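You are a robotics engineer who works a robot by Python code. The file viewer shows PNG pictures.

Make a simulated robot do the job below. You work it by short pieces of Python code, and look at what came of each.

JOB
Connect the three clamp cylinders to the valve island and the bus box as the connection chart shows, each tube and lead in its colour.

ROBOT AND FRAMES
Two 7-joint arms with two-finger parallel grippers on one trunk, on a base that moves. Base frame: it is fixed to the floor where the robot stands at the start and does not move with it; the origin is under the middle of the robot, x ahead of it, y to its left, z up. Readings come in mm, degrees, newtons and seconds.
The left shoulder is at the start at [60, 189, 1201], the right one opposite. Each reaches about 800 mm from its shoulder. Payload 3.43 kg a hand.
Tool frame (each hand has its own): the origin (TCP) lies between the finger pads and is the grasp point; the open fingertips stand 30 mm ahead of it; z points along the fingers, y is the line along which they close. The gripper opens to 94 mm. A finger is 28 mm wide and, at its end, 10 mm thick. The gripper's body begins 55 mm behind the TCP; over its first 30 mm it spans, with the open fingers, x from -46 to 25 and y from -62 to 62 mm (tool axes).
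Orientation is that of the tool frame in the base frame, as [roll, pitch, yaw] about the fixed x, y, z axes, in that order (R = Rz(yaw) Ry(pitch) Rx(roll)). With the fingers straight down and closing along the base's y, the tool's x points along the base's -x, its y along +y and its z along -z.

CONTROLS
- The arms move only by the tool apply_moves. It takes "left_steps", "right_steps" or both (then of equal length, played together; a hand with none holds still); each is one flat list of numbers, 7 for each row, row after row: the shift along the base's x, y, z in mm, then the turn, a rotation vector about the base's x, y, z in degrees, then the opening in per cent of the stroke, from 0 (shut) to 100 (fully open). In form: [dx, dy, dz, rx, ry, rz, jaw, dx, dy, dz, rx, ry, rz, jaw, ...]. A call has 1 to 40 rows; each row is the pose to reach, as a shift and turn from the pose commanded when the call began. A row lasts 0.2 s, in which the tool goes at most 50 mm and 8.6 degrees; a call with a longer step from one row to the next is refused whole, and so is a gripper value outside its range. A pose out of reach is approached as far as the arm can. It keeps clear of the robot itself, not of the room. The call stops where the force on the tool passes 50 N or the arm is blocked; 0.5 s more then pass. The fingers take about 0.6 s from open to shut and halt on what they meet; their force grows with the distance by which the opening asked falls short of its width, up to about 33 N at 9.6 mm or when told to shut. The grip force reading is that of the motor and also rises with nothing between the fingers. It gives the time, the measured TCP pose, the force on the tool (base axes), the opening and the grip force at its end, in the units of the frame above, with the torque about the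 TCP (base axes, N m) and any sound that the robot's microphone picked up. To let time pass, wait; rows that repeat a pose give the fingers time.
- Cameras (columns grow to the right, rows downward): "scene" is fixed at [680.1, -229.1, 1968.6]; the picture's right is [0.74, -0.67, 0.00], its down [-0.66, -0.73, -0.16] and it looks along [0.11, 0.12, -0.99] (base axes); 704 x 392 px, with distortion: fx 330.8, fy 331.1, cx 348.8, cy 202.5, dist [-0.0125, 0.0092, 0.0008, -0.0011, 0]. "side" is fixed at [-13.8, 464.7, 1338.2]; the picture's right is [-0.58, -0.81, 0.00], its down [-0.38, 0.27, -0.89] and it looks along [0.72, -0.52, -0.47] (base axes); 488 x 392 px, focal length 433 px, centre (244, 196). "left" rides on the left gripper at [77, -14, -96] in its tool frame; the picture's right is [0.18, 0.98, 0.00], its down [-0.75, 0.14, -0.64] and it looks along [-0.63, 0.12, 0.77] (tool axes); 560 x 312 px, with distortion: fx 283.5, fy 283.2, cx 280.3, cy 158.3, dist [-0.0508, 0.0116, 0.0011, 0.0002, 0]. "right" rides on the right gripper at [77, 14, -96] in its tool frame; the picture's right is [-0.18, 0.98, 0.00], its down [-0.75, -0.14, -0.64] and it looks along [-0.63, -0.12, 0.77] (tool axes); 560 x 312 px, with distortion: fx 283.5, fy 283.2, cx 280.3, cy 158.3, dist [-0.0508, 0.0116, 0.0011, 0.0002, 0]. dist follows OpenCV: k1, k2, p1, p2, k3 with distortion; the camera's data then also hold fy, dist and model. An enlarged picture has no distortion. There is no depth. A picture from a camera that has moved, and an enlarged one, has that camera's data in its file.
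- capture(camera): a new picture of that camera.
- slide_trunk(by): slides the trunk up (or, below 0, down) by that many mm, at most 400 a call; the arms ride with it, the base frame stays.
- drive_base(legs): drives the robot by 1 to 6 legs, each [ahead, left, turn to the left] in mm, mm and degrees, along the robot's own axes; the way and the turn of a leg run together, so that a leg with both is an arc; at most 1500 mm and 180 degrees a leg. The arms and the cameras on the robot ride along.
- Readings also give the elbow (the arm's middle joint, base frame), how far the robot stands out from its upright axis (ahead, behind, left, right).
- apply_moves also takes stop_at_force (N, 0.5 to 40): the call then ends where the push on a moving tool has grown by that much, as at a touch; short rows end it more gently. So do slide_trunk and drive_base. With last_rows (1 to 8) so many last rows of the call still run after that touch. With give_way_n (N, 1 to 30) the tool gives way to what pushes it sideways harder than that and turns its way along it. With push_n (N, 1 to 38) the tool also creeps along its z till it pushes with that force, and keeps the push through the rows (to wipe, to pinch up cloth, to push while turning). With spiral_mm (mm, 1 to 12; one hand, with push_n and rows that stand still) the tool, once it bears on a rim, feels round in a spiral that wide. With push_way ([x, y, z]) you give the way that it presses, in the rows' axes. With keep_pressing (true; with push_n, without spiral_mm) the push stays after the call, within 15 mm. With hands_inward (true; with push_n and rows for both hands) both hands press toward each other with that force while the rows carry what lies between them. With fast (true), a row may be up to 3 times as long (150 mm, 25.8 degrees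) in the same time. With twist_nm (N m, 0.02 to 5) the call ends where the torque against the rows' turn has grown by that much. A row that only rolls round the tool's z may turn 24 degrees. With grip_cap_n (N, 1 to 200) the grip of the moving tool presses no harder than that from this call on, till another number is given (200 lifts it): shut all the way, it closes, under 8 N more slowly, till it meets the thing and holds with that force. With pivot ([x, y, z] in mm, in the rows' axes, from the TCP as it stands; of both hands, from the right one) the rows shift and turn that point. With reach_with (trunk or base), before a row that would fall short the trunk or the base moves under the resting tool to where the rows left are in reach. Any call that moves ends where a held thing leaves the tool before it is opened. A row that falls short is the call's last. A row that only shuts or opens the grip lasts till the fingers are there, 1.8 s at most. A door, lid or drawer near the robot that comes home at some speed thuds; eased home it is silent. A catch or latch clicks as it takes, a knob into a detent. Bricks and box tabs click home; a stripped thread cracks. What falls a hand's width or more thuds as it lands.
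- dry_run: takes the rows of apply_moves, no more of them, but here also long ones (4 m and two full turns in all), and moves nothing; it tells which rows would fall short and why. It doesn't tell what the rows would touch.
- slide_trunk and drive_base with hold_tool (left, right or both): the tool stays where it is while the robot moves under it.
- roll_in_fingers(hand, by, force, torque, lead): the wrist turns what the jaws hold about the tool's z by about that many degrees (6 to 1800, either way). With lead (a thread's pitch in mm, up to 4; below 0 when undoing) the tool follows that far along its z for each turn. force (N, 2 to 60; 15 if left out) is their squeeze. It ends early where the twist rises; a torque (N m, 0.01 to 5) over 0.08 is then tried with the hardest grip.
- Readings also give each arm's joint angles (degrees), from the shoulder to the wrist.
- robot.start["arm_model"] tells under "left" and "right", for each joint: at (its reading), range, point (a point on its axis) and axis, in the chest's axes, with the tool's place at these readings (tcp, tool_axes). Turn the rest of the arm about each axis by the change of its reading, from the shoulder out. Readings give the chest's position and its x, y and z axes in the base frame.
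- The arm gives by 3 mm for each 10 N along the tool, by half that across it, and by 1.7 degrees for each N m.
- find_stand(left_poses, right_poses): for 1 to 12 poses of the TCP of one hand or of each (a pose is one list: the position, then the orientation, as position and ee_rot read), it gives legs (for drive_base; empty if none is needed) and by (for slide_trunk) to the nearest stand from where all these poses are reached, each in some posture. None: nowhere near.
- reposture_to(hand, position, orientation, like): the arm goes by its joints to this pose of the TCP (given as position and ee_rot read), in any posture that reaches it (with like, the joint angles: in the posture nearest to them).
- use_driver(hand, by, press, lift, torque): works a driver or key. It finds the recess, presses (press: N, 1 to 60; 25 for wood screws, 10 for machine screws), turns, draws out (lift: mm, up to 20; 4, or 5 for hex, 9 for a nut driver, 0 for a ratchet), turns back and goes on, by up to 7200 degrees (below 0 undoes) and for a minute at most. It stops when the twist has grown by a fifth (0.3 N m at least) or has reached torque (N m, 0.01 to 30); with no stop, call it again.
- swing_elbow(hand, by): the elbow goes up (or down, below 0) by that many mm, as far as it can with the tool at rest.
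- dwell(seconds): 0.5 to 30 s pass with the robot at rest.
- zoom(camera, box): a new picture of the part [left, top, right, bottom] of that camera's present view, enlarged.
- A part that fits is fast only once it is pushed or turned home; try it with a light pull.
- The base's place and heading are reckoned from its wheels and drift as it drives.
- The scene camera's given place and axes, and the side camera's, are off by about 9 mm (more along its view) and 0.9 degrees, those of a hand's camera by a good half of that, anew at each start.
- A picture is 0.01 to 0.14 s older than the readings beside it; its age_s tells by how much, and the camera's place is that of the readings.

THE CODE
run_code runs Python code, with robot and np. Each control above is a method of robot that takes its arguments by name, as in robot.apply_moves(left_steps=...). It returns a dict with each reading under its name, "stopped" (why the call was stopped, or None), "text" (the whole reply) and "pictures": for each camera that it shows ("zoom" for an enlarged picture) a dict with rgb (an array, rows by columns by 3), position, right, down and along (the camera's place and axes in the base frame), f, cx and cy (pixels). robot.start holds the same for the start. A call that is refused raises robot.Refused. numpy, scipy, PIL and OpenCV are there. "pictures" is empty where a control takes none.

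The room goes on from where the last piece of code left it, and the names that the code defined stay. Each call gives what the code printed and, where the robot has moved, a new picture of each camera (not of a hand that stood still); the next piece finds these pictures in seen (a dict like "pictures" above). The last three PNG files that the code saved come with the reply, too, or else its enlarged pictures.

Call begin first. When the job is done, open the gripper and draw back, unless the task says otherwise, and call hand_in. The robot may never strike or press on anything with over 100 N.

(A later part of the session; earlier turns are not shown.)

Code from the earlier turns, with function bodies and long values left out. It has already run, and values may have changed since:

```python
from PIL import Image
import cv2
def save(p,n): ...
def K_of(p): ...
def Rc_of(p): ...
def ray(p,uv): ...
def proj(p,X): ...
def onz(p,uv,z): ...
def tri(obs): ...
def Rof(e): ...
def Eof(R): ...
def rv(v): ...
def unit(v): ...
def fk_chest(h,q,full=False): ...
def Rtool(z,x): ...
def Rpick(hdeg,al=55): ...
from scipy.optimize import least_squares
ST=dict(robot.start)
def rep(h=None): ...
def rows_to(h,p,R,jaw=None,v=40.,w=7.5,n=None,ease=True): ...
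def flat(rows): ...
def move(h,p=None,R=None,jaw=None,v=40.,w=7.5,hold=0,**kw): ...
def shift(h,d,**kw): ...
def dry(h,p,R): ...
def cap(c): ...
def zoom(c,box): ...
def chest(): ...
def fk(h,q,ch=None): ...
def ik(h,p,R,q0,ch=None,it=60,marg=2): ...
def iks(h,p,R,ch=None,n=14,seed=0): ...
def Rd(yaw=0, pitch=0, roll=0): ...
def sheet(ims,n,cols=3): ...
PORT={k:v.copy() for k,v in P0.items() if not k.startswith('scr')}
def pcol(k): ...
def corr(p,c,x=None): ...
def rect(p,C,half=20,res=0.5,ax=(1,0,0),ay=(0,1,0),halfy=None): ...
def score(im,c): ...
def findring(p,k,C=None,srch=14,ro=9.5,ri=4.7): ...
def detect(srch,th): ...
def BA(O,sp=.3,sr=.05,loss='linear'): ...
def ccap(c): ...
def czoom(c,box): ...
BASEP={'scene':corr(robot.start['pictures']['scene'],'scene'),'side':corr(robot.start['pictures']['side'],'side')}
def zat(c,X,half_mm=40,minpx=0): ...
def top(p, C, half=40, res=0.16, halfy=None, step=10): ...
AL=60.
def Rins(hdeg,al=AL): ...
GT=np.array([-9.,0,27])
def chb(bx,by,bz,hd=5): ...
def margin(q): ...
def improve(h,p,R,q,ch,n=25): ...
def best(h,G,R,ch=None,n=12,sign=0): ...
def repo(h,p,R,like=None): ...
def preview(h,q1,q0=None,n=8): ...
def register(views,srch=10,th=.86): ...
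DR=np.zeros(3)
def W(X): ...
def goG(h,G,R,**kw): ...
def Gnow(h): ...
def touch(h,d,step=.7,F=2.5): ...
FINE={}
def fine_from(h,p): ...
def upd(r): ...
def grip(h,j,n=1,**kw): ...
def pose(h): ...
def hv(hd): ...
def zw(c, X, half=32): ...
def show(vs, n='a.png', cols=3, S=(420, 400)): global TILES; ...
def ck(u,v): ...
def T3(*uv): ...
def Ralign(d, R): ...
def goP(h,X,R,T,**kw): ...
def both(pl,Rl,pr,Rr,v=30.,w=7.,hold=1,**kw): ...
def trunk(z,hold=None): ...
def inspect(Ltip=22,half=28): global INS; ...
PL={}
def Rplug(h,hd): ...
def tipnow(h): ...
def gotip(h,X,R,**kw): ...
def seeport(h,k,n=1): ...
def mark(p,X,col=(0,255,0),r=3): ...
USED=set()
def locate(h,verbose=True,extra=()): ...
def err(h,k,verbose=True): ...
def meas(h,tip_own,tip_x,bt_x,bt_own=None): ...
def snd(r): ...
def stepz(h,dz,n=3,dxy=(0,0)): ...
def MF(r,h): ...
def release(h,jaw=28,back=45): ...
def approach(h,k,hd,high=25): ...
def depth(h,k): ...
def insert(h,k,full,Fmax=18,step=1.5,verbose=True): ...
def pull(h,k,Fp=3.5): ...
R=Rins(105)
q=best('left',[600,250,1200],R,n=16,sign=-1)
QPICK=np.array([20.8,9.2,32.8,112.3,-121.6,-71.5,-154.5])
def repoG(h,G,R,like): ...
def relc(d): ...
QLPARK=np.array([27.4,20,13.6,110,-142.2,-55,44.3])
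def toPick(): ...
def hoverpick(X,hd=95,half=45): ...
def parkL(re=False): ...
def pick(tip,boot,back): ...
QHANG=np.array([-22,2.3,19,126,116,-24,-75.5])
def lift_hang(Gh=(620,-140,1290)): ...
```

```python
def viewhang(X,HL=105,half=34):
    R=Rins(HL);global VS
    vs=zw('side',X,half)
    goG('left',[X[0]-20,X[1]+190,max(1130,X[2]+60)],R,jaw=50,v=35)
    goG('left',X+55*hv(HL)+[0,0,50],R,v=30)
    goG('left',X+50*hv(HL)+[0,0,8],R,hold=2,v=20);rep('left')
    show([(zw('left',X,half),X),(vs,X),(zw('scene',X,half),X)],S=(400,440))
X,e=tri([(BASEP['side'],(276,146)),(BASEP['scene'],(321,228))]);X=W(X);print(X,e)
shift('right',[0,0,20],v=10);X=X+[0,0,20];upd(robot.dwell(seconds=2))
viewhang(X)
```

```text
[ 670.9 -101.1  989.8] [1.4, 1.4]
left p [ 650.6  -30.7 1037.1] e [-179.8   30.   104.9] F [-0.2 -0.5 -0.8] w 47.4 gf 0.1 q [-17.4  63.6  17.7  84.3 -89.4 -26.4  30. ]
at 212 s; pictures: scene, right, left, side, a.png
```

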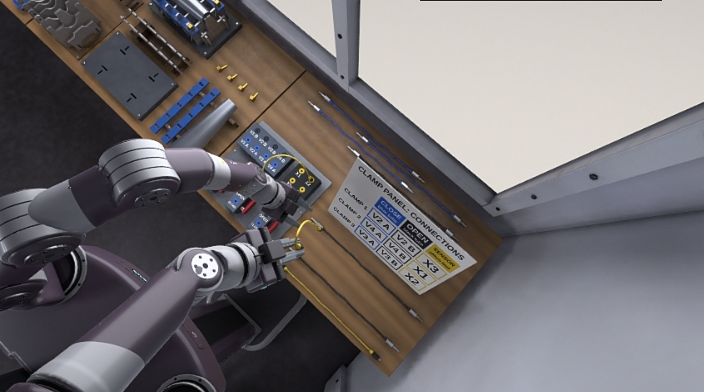

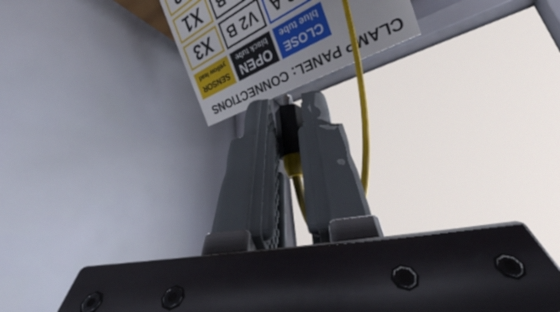

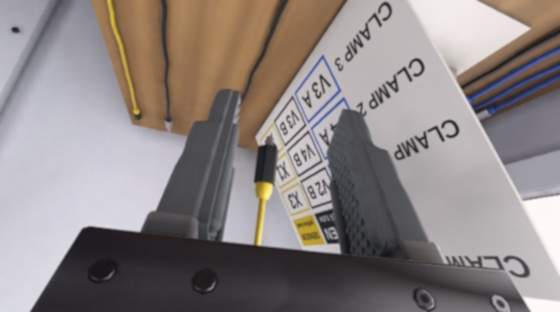

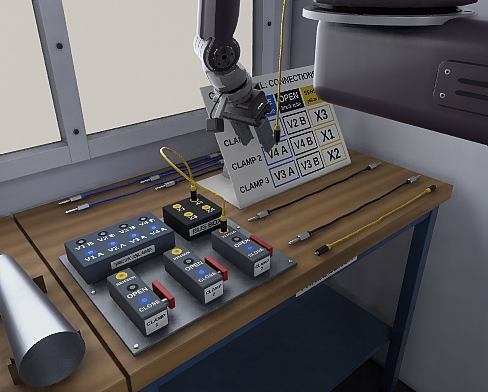

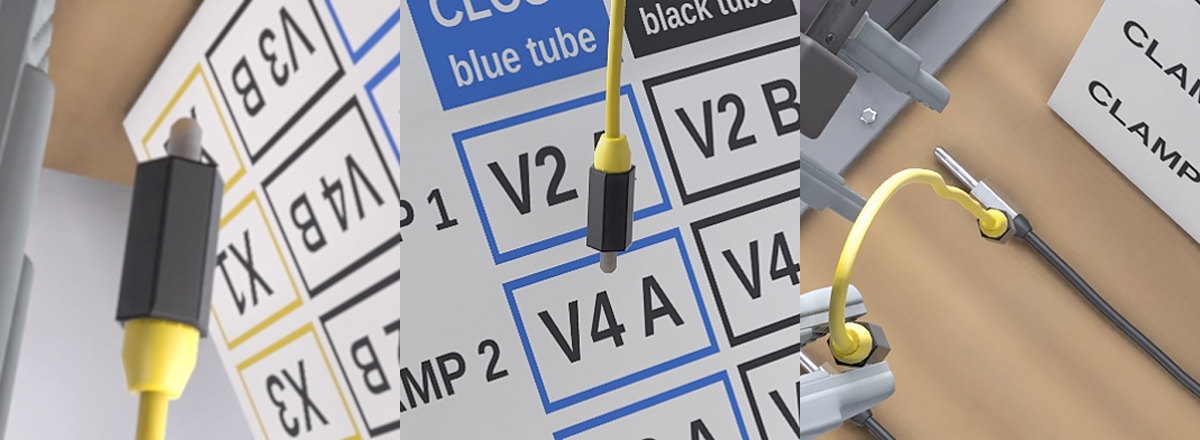

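```python
GH=np.array([0.,0,30])
def grasp_hang(tips,boots,back,HL=105,h='left'):
    tp,e1=T3(*tips);bt,e2=T3(*boots);d=unit(tp-bt);print(tp,e1,bt,e2,'len',np.linalg.norm(tp-bt).round(1),'d',d*100)
    R=Ralign(d,Rins(HL));Gp=tp-back*d
    goP(h,Gp+20*hv(HL),R,GH,v=12,jaw=38);goP(h,Gp,R,GH,v=6,hold=2)
    p,Rn=pose(h);print('miss',p+Rn@GH-Gp)
    grip(h,0,2);rep(h);return ST[h+'_gripper_width']>8
def to_inspect(L=22,half=28):
    gl=np.array([665,-40,1130.]);gr=np.array([575,-150,1130.])
    R=Rins(100);Rr=Rins(180)
    goG('left',gl,R,v=20);goG('right',gr,Rr,v=25,hold=2);rep();inspect(L,half)
if grasp_hang([(186,119),(608,272)],[(155,392),(613,137),(991,220)],20.5): to_inspect()
```

```text
[ 667.  -102.   992.9] [0.5, 0.5] [ 667.8 -102.6 1037.3] [0.5, 0.4, 0.4] len 44.4 d [  -1.8    1.5 -100. ]
miss [ 0.8  0.4 -0.2]
left p [ 665.4  -87.1 1038.7] e [-179.    29.2  105.3] F [-0.2 -0.3 -0.3] w 13.2 gf 33.1 q [-24.2  68.8  10.5  80.7 -96.7 -24.4  45.2] 
left p [ 661.8  -20.2 1150. ] e [180.   29.8 100.3] F [-0.2  0.  -0.3] w 13.2 gf 32.7 q [ -15.1   53.5    0.4  102.3 -112.4  -30.2   48.6] 
right p [ 554.1 -146.7 1149.5] e [179.4  30.  179.5] F [-0.2 -0.2 -0.8] w 13.4 gf 32.7 q [-16.6 -15.9  82.2 102.8  31.7 -20.3 -10.6]
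at 220 s; pictures: scene, right, left, side, a.png
```

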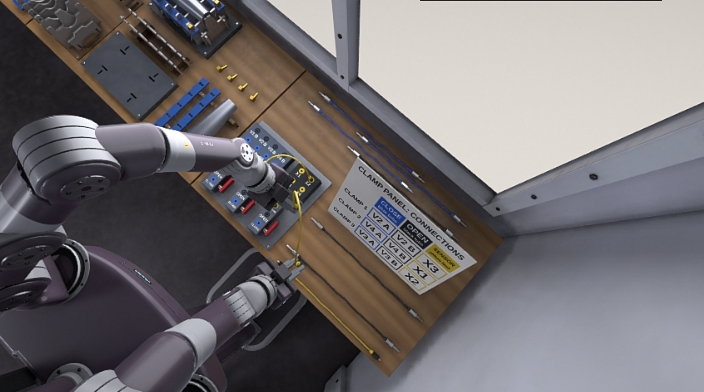

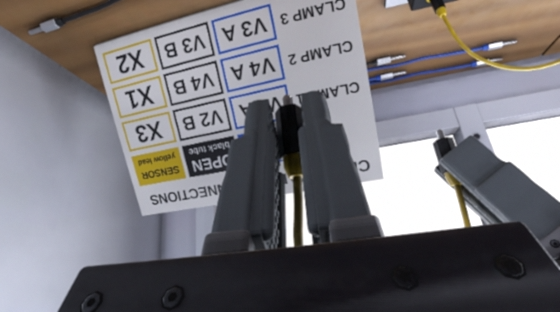

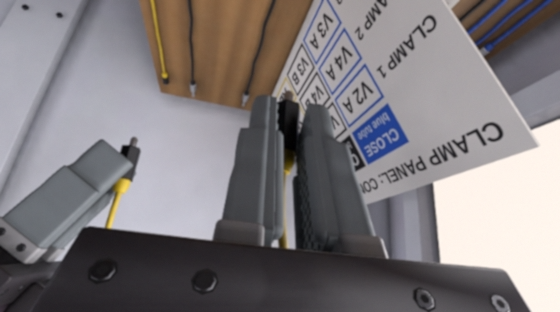

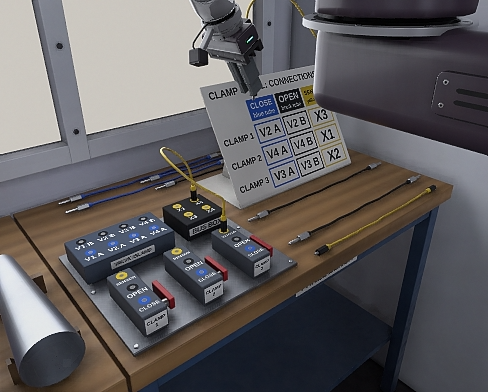

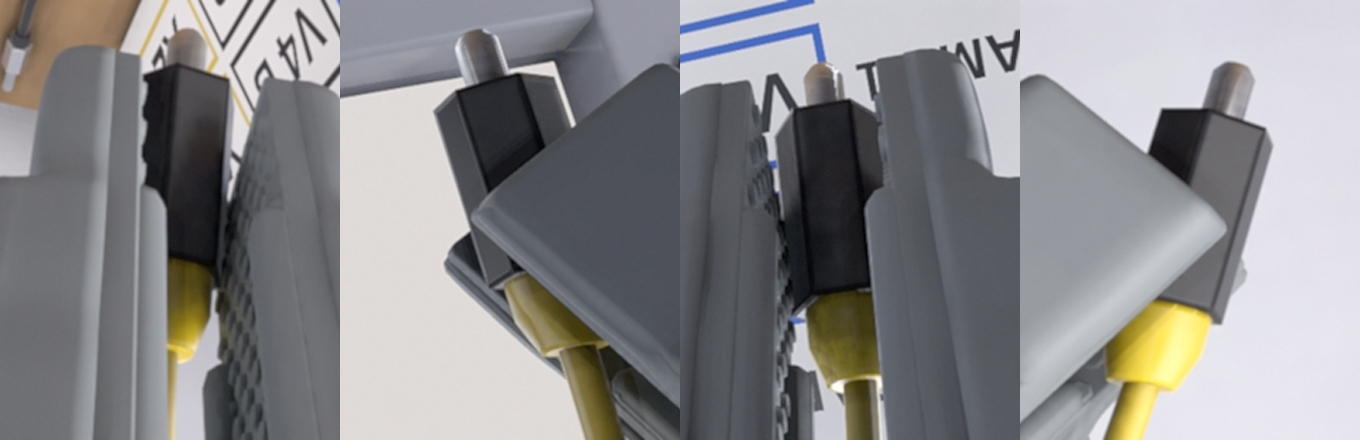

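```python
meas('left',(187,31),(474,31),(577,349));meas('right',(821,64),(1234,63),(1141,384))
def tips(Xl,hl,Xr,hr,**kw):
    Rl=Rplug('left',hl);Rr=Rplug('right',hr)
    return both(np.array(Xl,float)-Rl@PL['left'][0],Rl,np.array(Xr,float)-Rr@PL['right'][0],Rr,**kw)
def drive(dx,dy,turn=0,**kw):
    r=upd(robot.drive_base(legs=[[float(dx),float(dy),float(turn)]],**kw));print('base',r['robot x, y, heading'],r['stopped']);return r
drive(0,130)
tips([735,290,1110],100,[560,180,1110],185);rep()
trunk(1250,'both')
tips([735,290,905],100,[540,190,1000],185);rep()
C=W(PORT['X1'])
tips(C+[-8,50,32],100,[540,180,990],185,v=15);rep()
e=err('left','X1');print(e,tipnow('left')-C)
```

```text
left tip [ 7.8 -0.5 50.7] gap 0.2 tip on y=0 [ 8.2  0.  50.9] boot on y=0 [-14.7   0.   11.4] len 45.7 angle from z 30.1
right tip [ 4.3 -0.2 48.5] gap 0.7 tip on y=0 [ 3.6  0.  48.1] boot on y=0 [-19.4   0.    9.2] len 45.2 angle from z 30.6
base [175.7, 91.3, 5.1] None
left p [ 730.7  308.2 1157.9] e [-179.8   30.   100.3] F [-0.2 -0.6  0.6] w 13.2 gf 33.0 q [   9.    65.8   -1.3   74.1 -140.1  -51.1   58. ] 
right p [ 537.6  177.4 1155.4] e [ 179.9   30.8 -174.9] F [-0.2  0.5 -0.3] w 13.4 gf 33.0 q [-50.   20.3  49.2  96.7  73.2 -24.1 -26.1] 
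left p [730.6 307.5 953.4] e [179.6  30.3 100. ] F [ 0.5 -0.4  0.8] w 13.2 gf 32.8 q [   9.    64.9   16.4   58.5 -139.   -50.1   56.4] 
right p [ 517.5  187.5 1042.6] e [-179.9   30.5 -174.8] F [-0.9 -0.7 -0.7] w 13.4 gf 32.9 q [-54.   13.8  45.1 101.9  90.  -24.5 -40.2] 
left p [741.8 175.  948.1] e [-179.8   29.9  100.2] F [-0.1  0.2 -0.7] w 13.2 gf 32.7 q [  -6.3   65.1   16.2   59.3 -134.2  -43.    66.2] 
right p [ 519.8  179.2 1034.2] e [-179.8   30.5 -175.2] F [ 0.3  0.4 -0.1] w 13.4 gf 33.0 q [-52.8  13.   48.4 100.8  86.3 -24.3 -37. ] 
  fix [-0.  -0.4 -0.1  0.   0.   0. ] [('X3', 0.0), ('X4', 0.1)]
[-7.5 50.9 31. ] [-7.6 51.7 30.6]
at 234 s; pictures: scene, right, left, side
```

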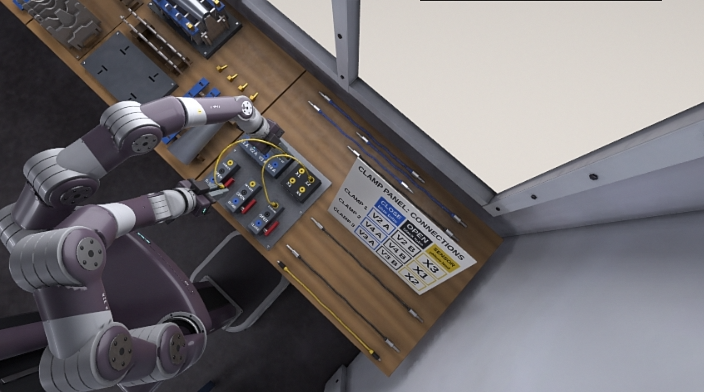

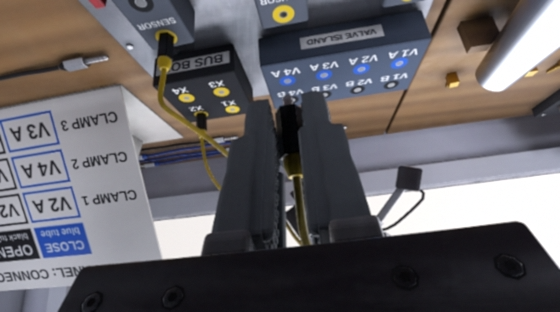

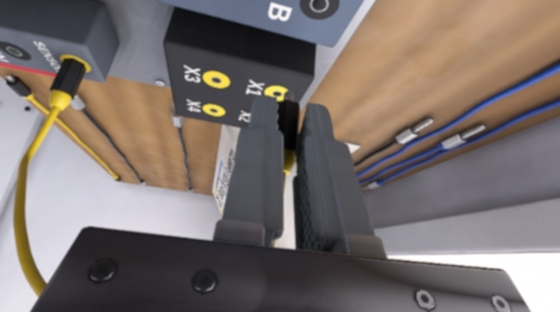

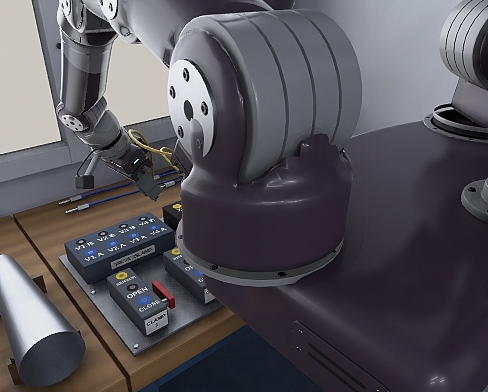

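```python
def plug(h,k,hd,full,Fmax=18,pics=None):
    e=approach(h,k,hd)
    if np.hypot(*e[:2])>1.5: print('not centred');return False
    ok=insert(h,k,full,Fmax)
    C=W(PORT[k])
    if pics is not None: pics.append((zw(h,C,22),C))
    if ok: ok=pull(h,k)
    if ok: release(h);USED.add(k)
    return ok
pics=[]
ok=plug('left','X1',100,10,pics=pics)
if ok:
    shift('left',hv(100)*110+[0,0,40],v=25)
    R=Rplug('right',185);gotip('right',W(PORT['C2s'])+[-40,0,40],R,v=20);gotip('right',W(PORT['C2s'])+[0,0,25],R,v=15);rep('right')
    C=W(PORT['C2s']);pics.append((zw('right',C,30),C))
show(pics,S=(400,400))
```

```text
fix [ 0.5 -0.8 -0.9  0.  -0.  -0. ] [('X1', 0.1), ('X3', 0.0), ('X4', 0.1)]
at hover [ 1.1 -2.8 26.4]
  e [-0.1  0.1  2.5]
-0.7:[0 0 0] 0.7:[0 0 0] 0.8:[0 0 0] 2.0:[-2  0  2] 3.1:[-2  0  3] 4.5:[-2  0  5] 4.8:[-2  1  6] 5.6:[-3  0  8] 6.1:[-3  2  9] 5.8:[-1  1 11] 9.5:[-2  1  9]*['heard: snap'] 10.2:[-2  1  9] 11.2:[-2  1 12] 11.2:[-2  0 14]
X1 snap True depth 11.2 F [-2.5  0.5 14.2]
pull [ 3.4  1.  -4. ] depth 11.2 -> 10.3 []
right p [580.1 182.5 938.5] e [ 179.9   31.  -174.7] F [-0.4 -0.4  0.3] w 13.4 gf 33.2 q [-44.6  29.9  57.6  77.5  69.  -22.6 -27.6]
at 259 s; pictures: scene, right, left, side, a.png
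```

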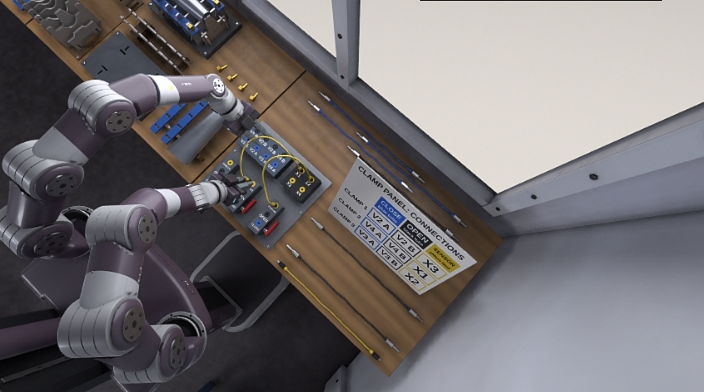

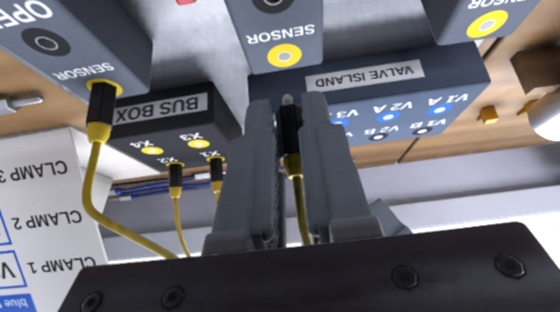

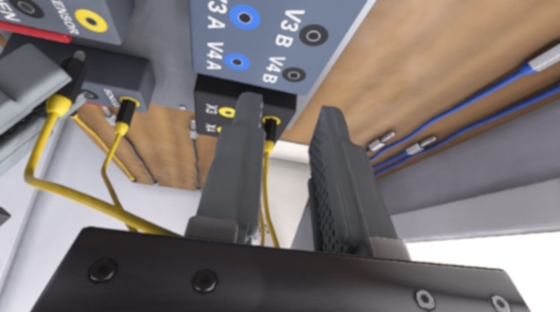

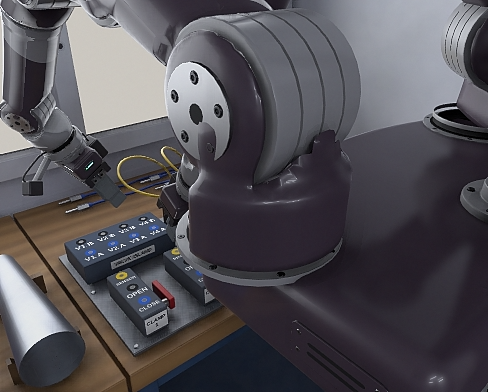

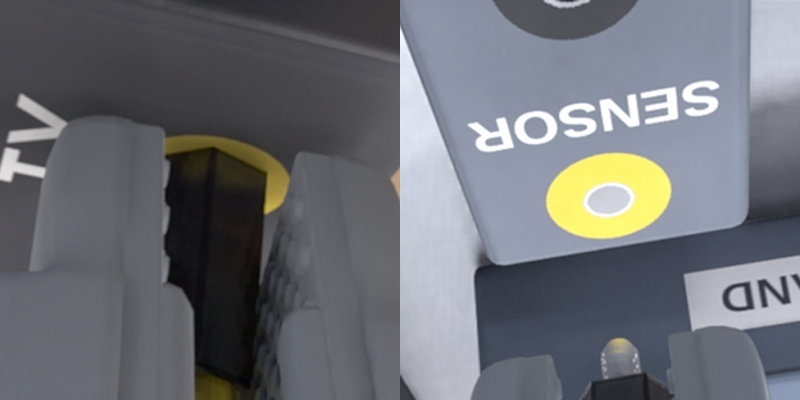

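```python
def findring(p,k,C=None,srch=14,ro=9.0,ri=4.2):
    C=PORT[k] if C is None else C
    c=(C-p['position'])@Rc_of(p)
    if c[2]<40 or abs(c[0]/c[2])>1.3 or abs(c[1]/c[2])>0.8: return None
    res=.5;im=rect(p,C,12+srch,res);s=score(im,pcol(k))
    g=np.arange(-12,12.01,res);r=np.hypot(*np.meshgrid(g,g));T=cv2.GaussianBlur((r<ro).astype(np.float32),(0,0),1.4)
    m=cv2.matchTemplate(s,T,cv2.TM_CCOEFF_NORMED,mask=((r>5.2)&(r<11.5)).astype(np.float32));m=np.nan_to_num(m,nan=0,posinf=0,neginf=0);m[m>1.001]=0
    j,i=np.unravel_index(m.argmax(),m.shape)
    if not(0<i<m.shape[1]-1 and 0<j<m.shape[0]-1): return None
    sub=lambda a,b,c_:0.5*(a-c_)/(a-2*b+c_)
    X=C+np.array([(i+sub(*m[j,i-1:i+2]))*res-srch,(j+sub(*m[j-1:j+2,i]))*res-srch,0])
    uv=proj(p,X)[0];H,Wd=p['rgb'].shape[:2]
    if not(10<uv[0]<Wd-10 and 10<uv[1]<H-10): return None
    return X,uv,float(m.max())
for h in('left','right'):
    p=ccap(h)
    for k in PORT:
        f=findring(p,k,C=W(PORT[k]),srch=6)
        if f and f[2]>.6: print(h,k,(f[0]-W(PORT[k]))[:2],round(f[2],2))
def locate(h,verbose=True):
    raw=robot.capture(camera=h)['pictures'][h];FINE[h]=fine_from(h,raw)
    p=corr(raw,h);obs=[]
    for k in PORT:
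        if k in USED: continue
        f=findring(p,k,C=W(PORT[k]),srch=7)
        if f and f[2]>.9: obs.append((k,f[1]))
    if len(obs)<1:
        print('locate: no ring');return None
    X=np.array([W(PORT[o[0]]) for o in obs]);U=np.array([o[1] for o in obs])
    def cam(x):
        q=dict(p);q['position']=p['position']+x[:3];R2=rv(x[3:])@Rc_of(p);q['right'],q['down'],q['along']=R2.T;return q
    f=lambda x:np.r_[((proj(cam(x),X)-U)/.2).ravel(),x/np.array([3,3,.6,.1,.1,.2])]
    s=least_squares(f,np.zeros(6),loss='soft_l1');x=s.x;res=np.linalg.norm(proj(cam(x),X)-U,axis=1)
    T,R=FINE[h];T=p['position']+x[:3]+rv(x[3:])@(T-p['position']);R=rv(x[3:])@R
    if verbose: print('  fix',x[:3],[(o[0],round(float(e),1)) for o,e in zip(obs,res)])
    return T,R
pics=[]
ok=plug('right','C2s',185,10,pics=pics)
if ok:
    shift('right',hv(185)*50+[0,0,70],v=25);shift('left',[-30,130,60],v=30)
show(pics,S=(400,400))
```

```text
left C2s [1.3 1.4] 0.96
left V3A [0.9 1.4] 0.95
left V4A [1.  1.6] 0.95
left V3B [0.7 1.4] 0.95
left V4B [0.8 1.6] 0.95
left X3 [-0.4  1.9] 0.83
right C1s [-0.9  1.9] 0.94
right C2s [-0.8  1.4] 0.95
right C3o [-0.9  0.7] 0.92
right V1A [-0.8  2. ] 0.68
right V2A [-0.7  1.8] 0.74
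right X3 [-0.7  1.3] 0.85
right X4 [-0.6  1.2] 0.82
  fix [-0.2 -1.1  0.4] [('C1s', 0.0), ('C2s', 0.1), ('C3o', 0.0)]
at hover [ 0.2 -2.2 25.2]
  e [-0.1  0.2  4.3]
-1.9:[ 0  0 -1] -1.3:[0 0 0] 0.9:[-1  0  1] 1.6:[-1  3  2] 2.0:[-1  3  3] 3.6:[-3  1  5] 4.4:[0 0 6] 4.8:[-3  0  9] 5.1:[-2  0 10] 7.5:[0 0 9] 8.2:[0 0 8]*['heard: snap'] 8.8:[-1  0 11] 9.7:[-1 -1 14]
C2s snap True depth 9.7 F [-1.1 -1.4 14.5]
pull [ 0.4  1.7 -6.2] depth 9.7 -> 9.1 []
at 280 s; pictures: scene, right, left, side, a.png
```

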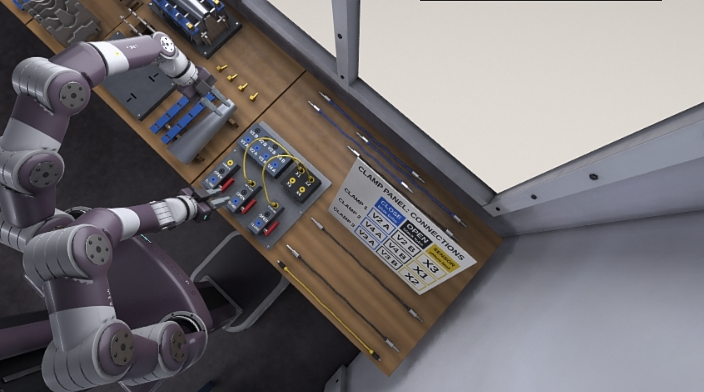

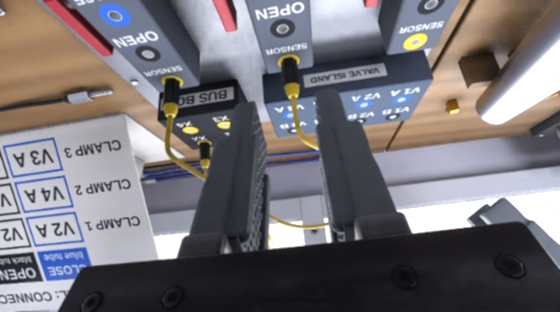

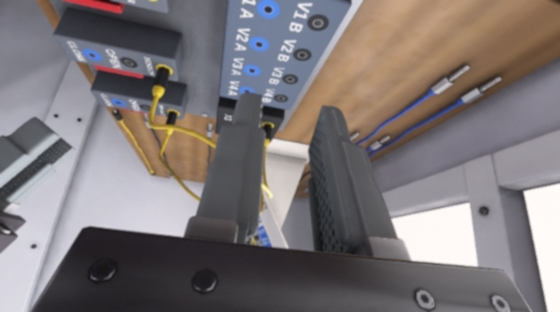

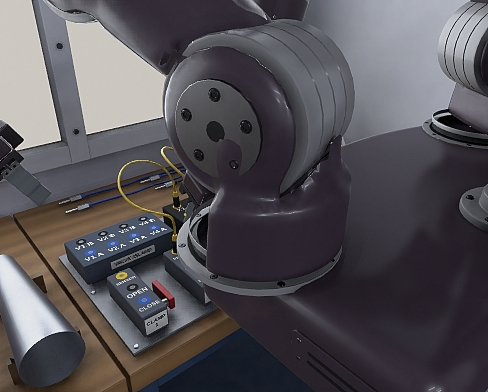

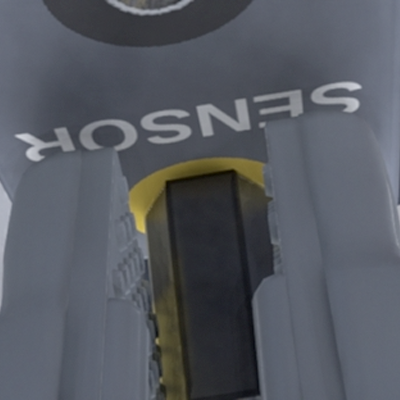

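```python
DR[1]+=1.2
def parkL():
    goG('left',relc([370,430,-10]),Rins(135),v=35)
def reset(bx,by,tz=1100):
    z=max(Gnow('right')[2],1000);c=chest()[0]
    trunk(1400)
    for h in('left','right'):
        if Gnow(h)[2]<1150: shift(h,[0,0,1160-Gnow(h)[2]],v=35)
    parkL()
    x,y,hd=ST['robot x, y, heading'];d=rv([0,0,-hd])@np.array([bx-x,by-y,0]);drive(d[0],d[1],5-hd)
    goG('right',relc([345,-40,-130]),Rins(180),v=35)
    toPick();rep();trunk(tz)
reset(140,-60,1050)
hoverpick([489,-90]);rep('left')
```

```text
base [138.9, -60.0, 4.9] None
left p [ 461.4  416.8 1403.6] e [-179.8   29.9  134.9] F [0.9 0.5 0. ] w 27.1 gf 0.0 q [  55.3   17.4    9.9   89.5 -150.1  -74.1   63.7] 
right p [ 496.9 -148.3 1312.7] e [-179.9  -59.9   95. ] F [-0.2  0.3 -0.7] w 26.8 gf 0.1 q [  20.9    9.5   34.1  111.2 -121.6  -71.4 -155.2] 
right p [ 489.4 -115.4  900.5] e [-179.7  -59.9   95. ] F [-0.5 -0.4  0.3] w 27.5 gf 0.1 q [  14.9   16.3   42.   108.2 -112.2  -64.3 -165.5] 
left p [ 460.6  416.4 1058.6] e [-179.8   29.9  134.9] F [-0.6 -0.8  0.9] w 27.1 gf 0.0 q [  55.3   17.3   10.3   89.4 -150.1  -73.9   63.6]
at 301 s; pictures: scene, right, left, side, a.png
```

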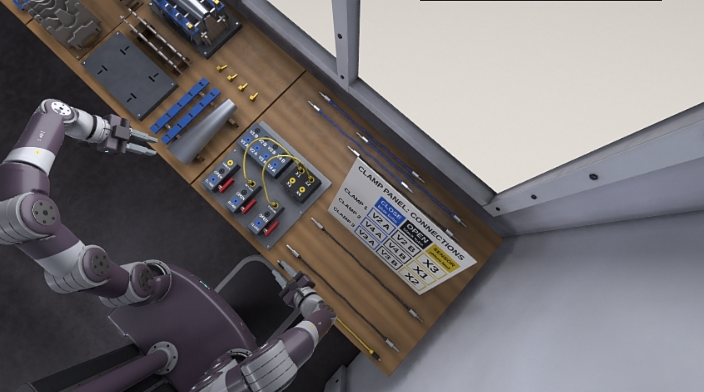

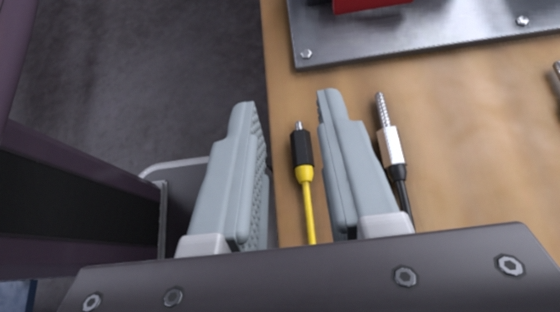

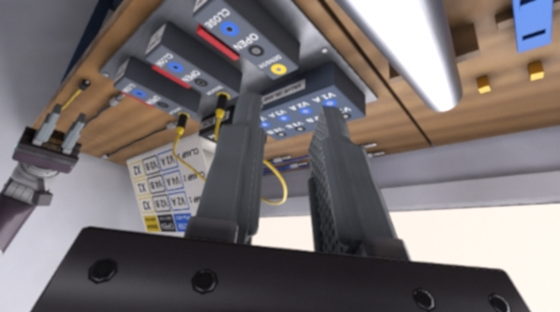

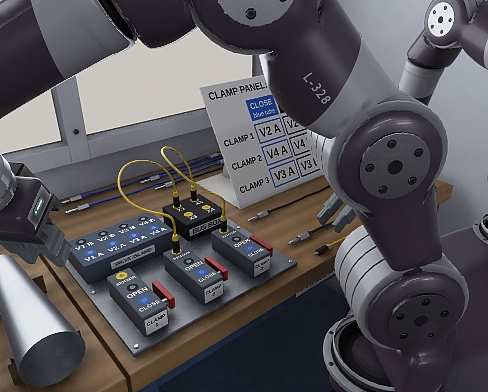

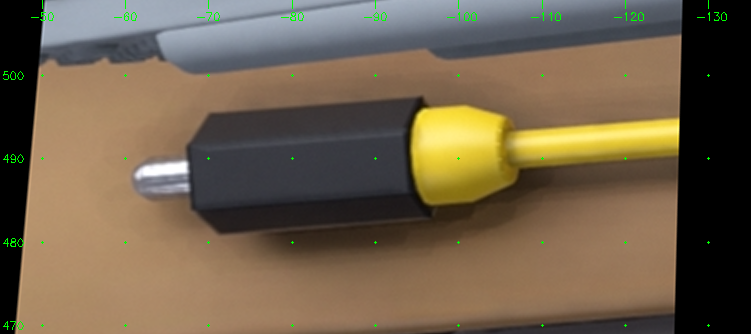

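```python
def goto(bx,by,hd0=5,**kw):
    x,y,hd=ST['robot x, y, heading'];d=rv([0,0,-hd])@np.array([bx-x,by-y,0])
    if np.linalg.norm(d)>8 or abs(hd0-hd)>1: drive(d[0],d[1],hd0-hd,**kw)
def lift_hang(Gh=(620,-140,1310)):
    goG('right',relc([395,-130,0])*[1,1,0]+[0,0,min(985,ST['chest position'][2]-80)],Rpick(95,AL),v=25)
    trunk(1400);goto(188,-45)
    R=Rins(160);q,ok=ik('right',np.array(Gh)-R@GT,R,QHANG)
    q0=np.array(ST['right_joint angles']);qm=(q0+q)/2;Tm,Rm=fk('right',qm)
    pm=np.array([690,-110,1355.])-Rm@GT;qm2,ok=ik('right',pm,Rm,qm)
    repo('right',pm,Rm,qm2);repo('right',np.array(Gh)-R@GT,R,q);rep('right')
    upd(robot.dwell(seconds=3))
trunk(1005,'right');rep('right')
if pick((487.4,-61),(491.2,-107),26.5):
    lift_hang()
    X=np.array([665,-105,1010.]);show([(zw('side',X,90),X),(zw('scene',X,90),X)],S=(460,400))
```

```text
right p [ 489.6 -115.3  900.7] e [-179.7  -59.9   95. ] F [ 0.  -1.1  0.1] w 27.5 gf 0.1 q [  14.9    9.8   37.4  112.2 -115.1  -67.1 -158.3] 
touch True [489.6 -87.4 826. ] [490.2 -88.1 826.5]
right p [ 491.4 -107.7  848.3] e [180.  -60.2  94.8] F [-1.2 -0.1  1.2] w 13.6 gf 33.1 q [  13.4   17.2   43.   107.6 -109.6  -63.7 -166.8] 
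width 13.6
base [189.4, -44.1, 4.8] None
right p [ 601.4 -132.5 1328. ] e [-179.7   29.9  159.9] F [0.3 0.  0.2] w 13.6 gf 33.0 q [-23.4  -0.2  17.3 125.5 125.4 -27.3 -84.3]
at 330 s; pictures: scene, right, left, side, a.png
```

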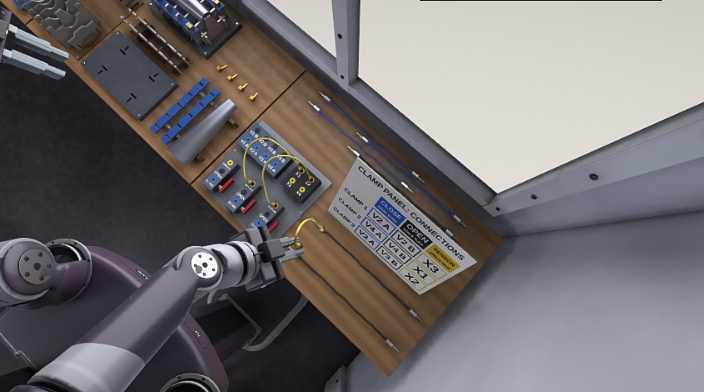

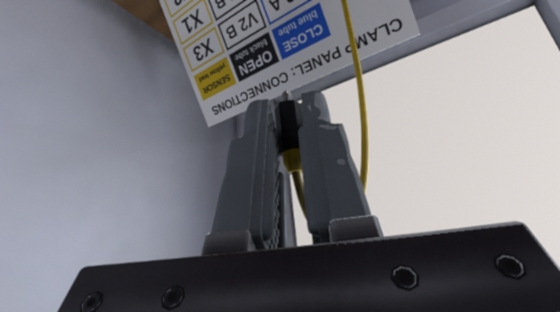

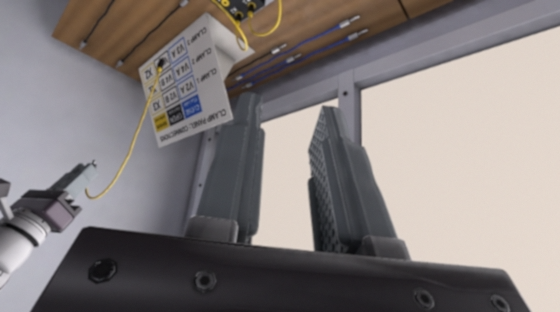

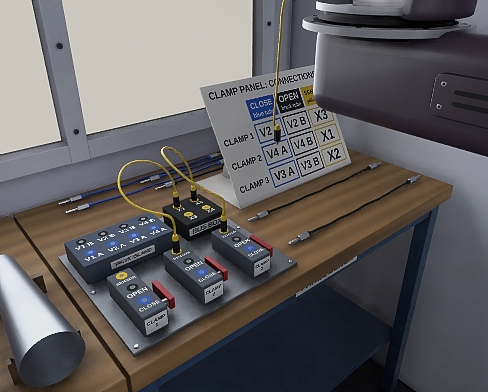

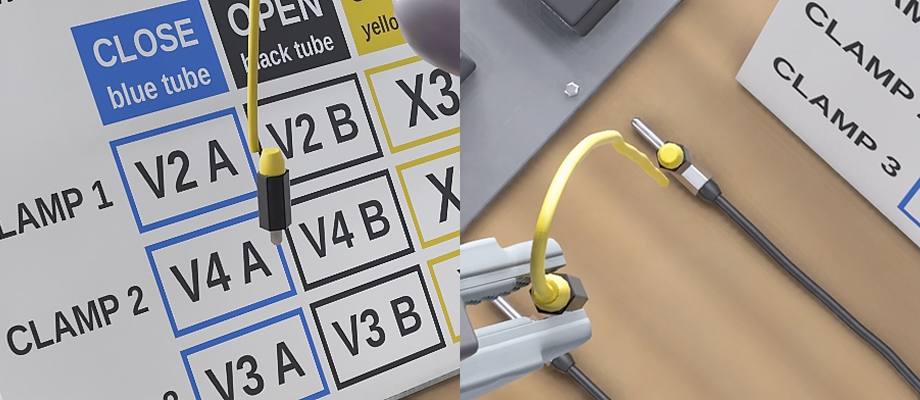

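```python
upd(robot.dwell(seconds=8));vs=[]
for i in range(3):
    vs.append((zw('side',X,50),X));upd(robot.dwell(seconds=.7))
vs.append((zw('scene',X,50),X))
show(vs,cols=4,S=(300,360))
```

```text
at 342 s; pictures: scene, side, a.png
```

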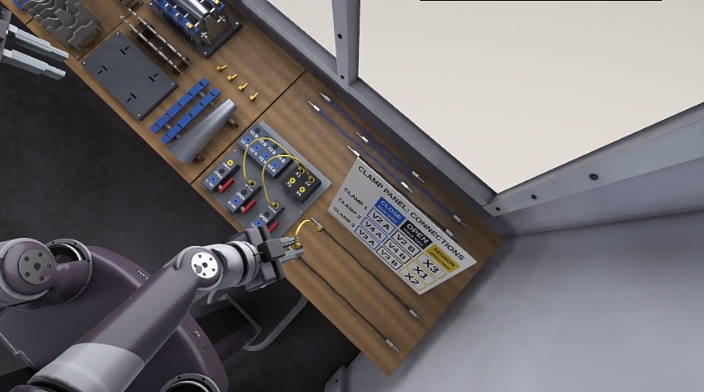

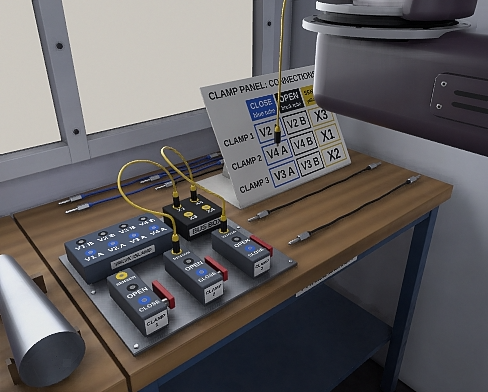

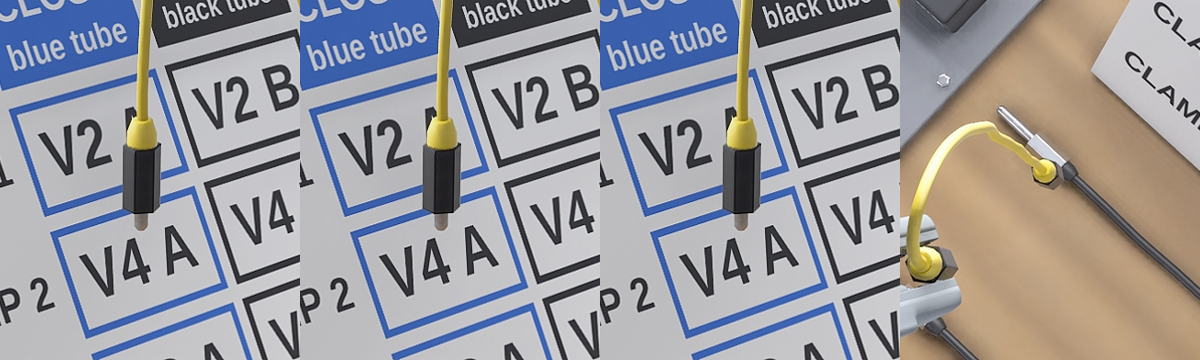

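```python
X,e=T3((143,120),(1045,166));X=X-[0,0,24];print(X,e)
viewhang(X)
```

```text
[ 667.9 -101.8 1009.7] [0.8, 0.8]
left p [ 650.2  -33.4 1036.8] e [179.9  29.8 104.9] F [ 0.1 -0.4  0.5] w 47.0 gf 0.1 q [-17.2  51.   40.2  70.9 -96.1 -26.2  37.6]
at 349 s; pictures: scene, left, side, a.png
```

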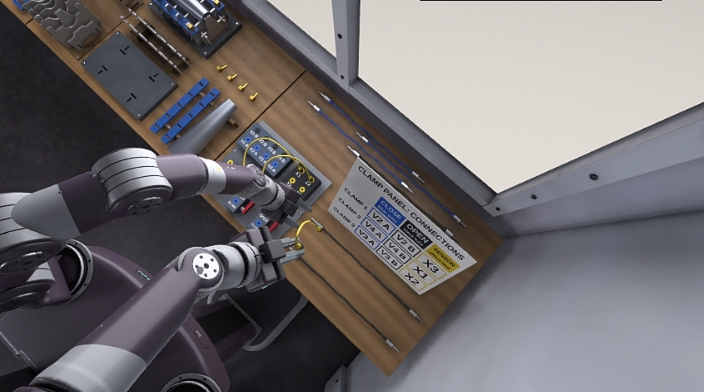

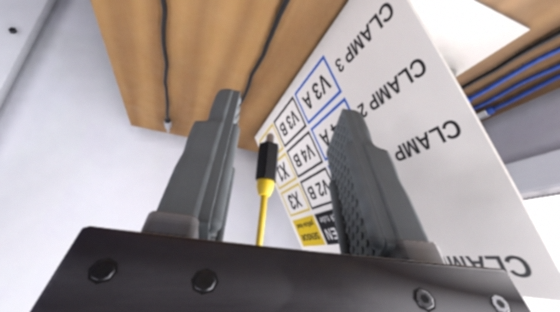

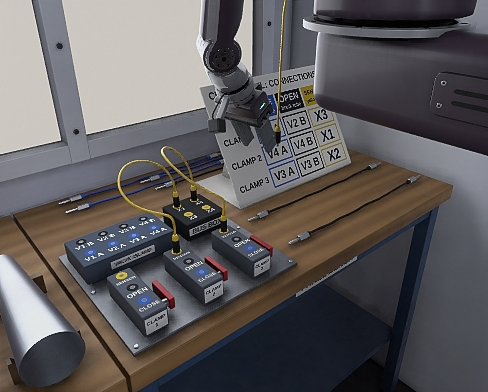

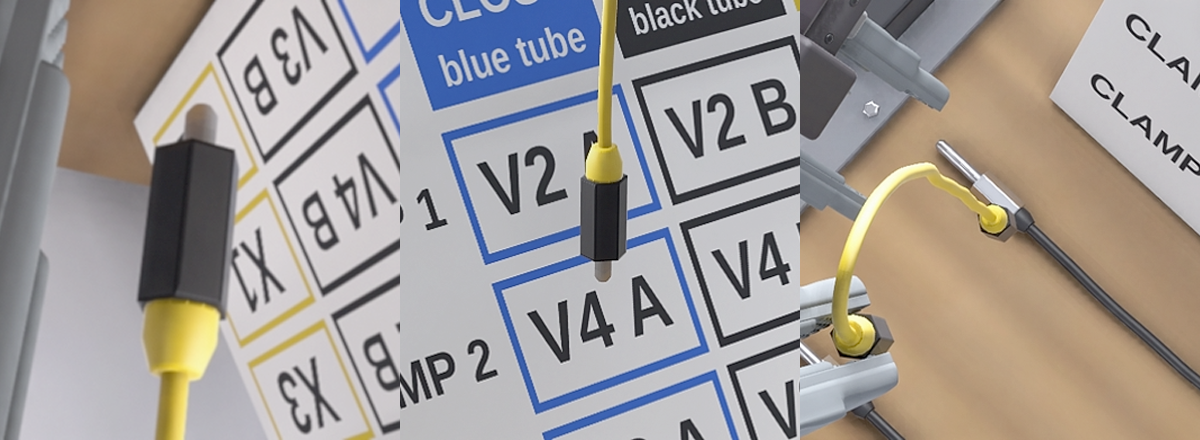

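```python
if grasp_hang([(202,104),(603,281)],[(176,372),(605,146),(990,214)],20.5): to_inspect()
```

```text
[ 666.2 -102.5  989.4] [0.3, 0.3] [ 666.4 -100.7 1034.5] [0.1, 0.6, 0.7] len 45.0 d [ -0.4  -4.  -99.9]
miss [-0.9 -0.4 -1.2]
left p [ 662.   -86.5 1034.4] e [-178.9   31.9  105.5] F [ 0.9 -0.4  0.6] w 12.8 gf 33.4 q [-23.   57.3  34.2  67.  -96.6 -27.1  45.1] 
left p [ 660.9  -18.3 1149.4] e [180.   30.2 100.1] F [ 0.6 -0.6 -1.6] w 12.8 gf 33.2 q [ -14.2   39.8   22.9   89.8 -117.7  -32.5   53.9] 
right p [ 553.3 -151.5 1149.7] e [-180.    29.9  179.9] F [-0.6  0.  -0.6] w 13.6 gf 32.5 q [-17.4 -12.2  73.  110.2  30.5 -21.8  -9.2]
at 357 s; pictures: scene, right, left, side, a.png
```

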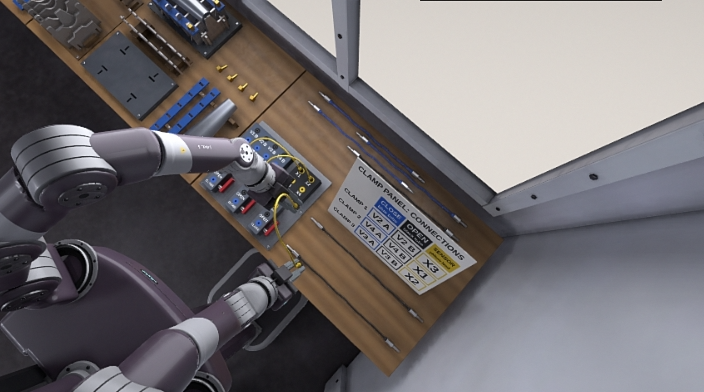

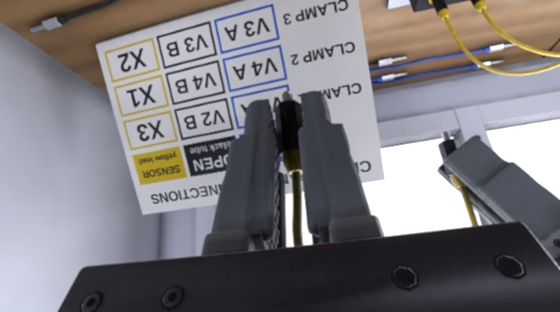

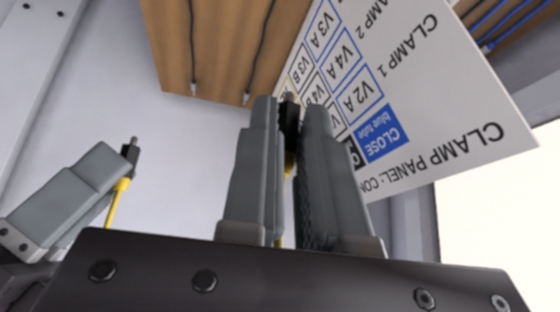

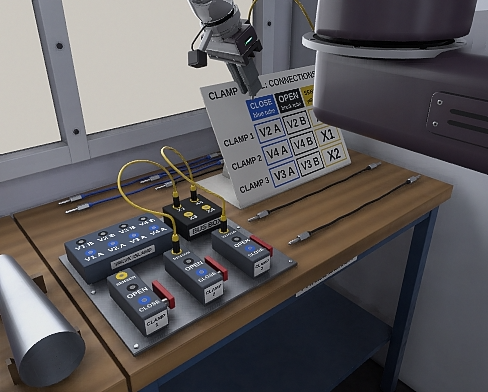

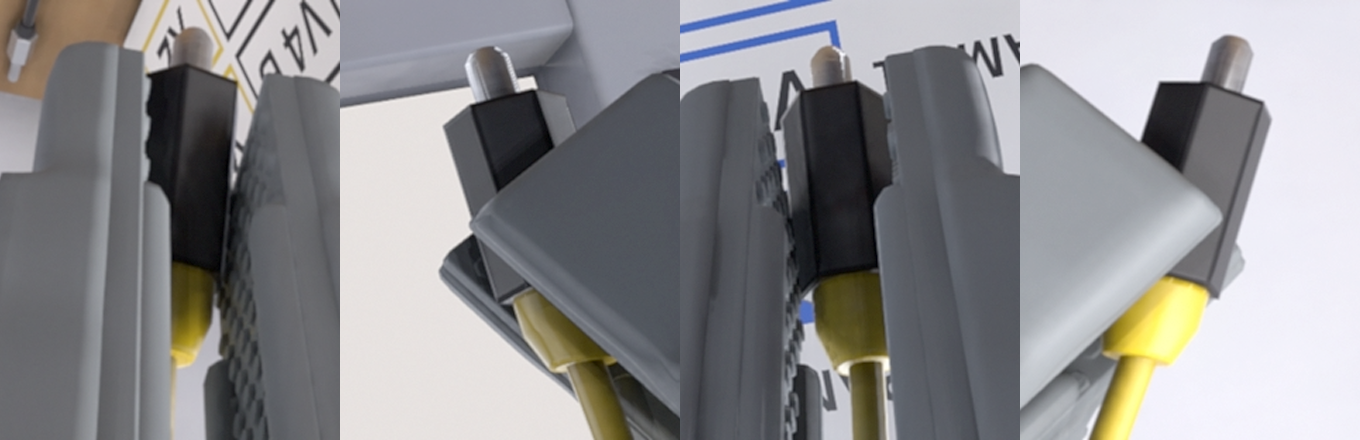

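```python
meas('left',(194,29),(485,48),(586,365));meas('right',(828,47),(1233,37),(1137,359))
goto(178,130)
tips([725,350,1110],100,[550,270,1110],185)
trunk(1250,'both')
tips([715,350,905],100,[530,290,1000],185);rep()
C=W(PORT['X3'])
tips(C+[-8,60,30],100,[540,250,990],185,v=12,stop_at_force=6);rep()
e=err('left','X3');print(e,tipnow('left')-C)
```

```text
left tip [ 8.5 -0.  48.8] gap 1.0 tip on y=0 [ 7.6  0.  48.3] boot on y=0 [-15.6   0.    9.2] len 45.5 angle from z 30.7
right tip [ 5.4 -0.2 50.5] gap 1.3 tip on y=0 [ 6.6  0.  51.1] boot on y=0 [-16.4   0.   11.6] len 45.6 angle from z 30.2
base [176.6, 136.1, 4.9] None
left p [711.7 367.8 951.9] e [-179.8   30.5  100.2] F [-0.8  0.  -0.6] w 12.7 gf 32.7 q [  11.1   60.4   21.9   59.8 -138.7  -49.8   53.3] 
right p [ 507.5  286.7 1045.7] e [-180.    30.5 -174.7] F [ 0.3 -0.5 -0.2] w 13.6 gf 33.2 q [-59.8  23.3  34.5  98.3 104.6 -26.9 -50.4] 
left p [696.7 180.6 946.3] e [-180.    30.9  100. ] F [ 0.5 -0.5 -0.8] w 12.7 gf 32.1 q [ -11.    54.4   27.3   67.3 -123.   -36.    57. ] 
right p [ 521.   249.9 1035.9] e [-179.9   30.3 -175.2] F [ 0.4 -0.8 -0.3] w 13.6 gf 33.1 q [-55.3  18.3  41.9  99.7  94.  -24.7 -42.8] 
  fix [ 1.3  0.5 -0.3] [('C3o', 0.0), ('V4A', 0.1), ('V4B', 0.1)]
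[-6.5 62.3 30. ] [-7.9 61.4 30.1]
at 377 s; pictures: scene, right, left, side
```

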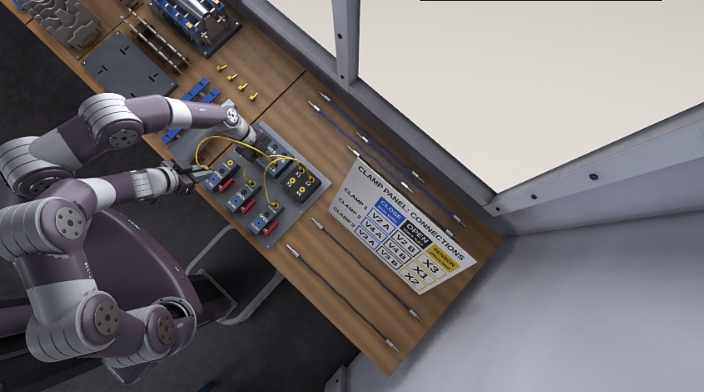

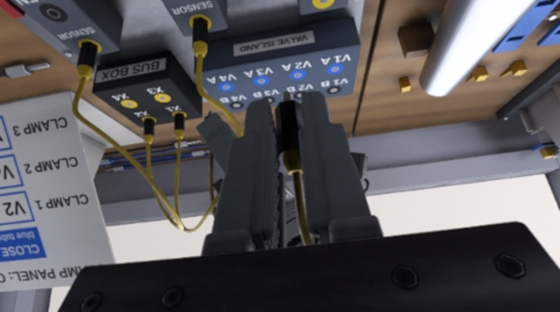

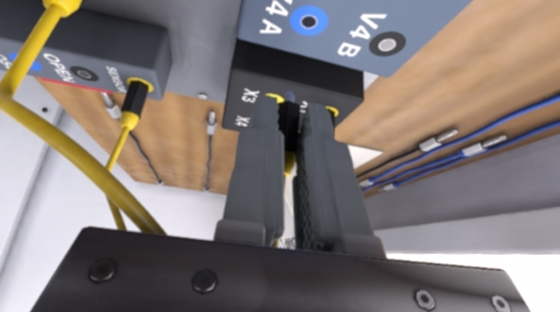

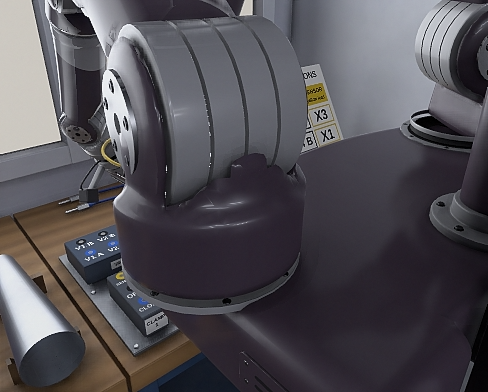

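```python
pics=[]
ok=plug('left','X3',100,10,pics=pics)
if ok:
    shift('left',hv(100)*60+[0,0,15],v=15,stop_at_force=5)
    pics.append((zw('scene',[670,170,950],130),[670,170,950]))
show(pics,S=(500,400))
```

```text
fix [ 1.4  2.4 -0.2] [('C3o', 0.0), ('X3', 0.0)]
at hover [ 1.   5.4 25.7]
  e [ 1.1  5.7 25.8]
  e [ 1.1  5.6 25.8]
  e [ 1.   5.7 25.8]
not centred
Traceback (most recent call last):
  File "code48", line 7, in <module>
    show(pics,S=(500,400))
    ~~~~^^^^^^^^^^^^^^^^^^
  File "code24", line 20, in show
    sheet(ims,n,cols)
    ~~~~~^^^^^^^^^^^^
  File "code6", line 38, in sheet
    H=max(i.shape[0] for i in ims);W=max(i.shape[1] for i in ims);rws=(len(ims)+cols-1)//cols
ValueError: max() iterable argument is empty
at 380 s; pictures: scene, left, side
```

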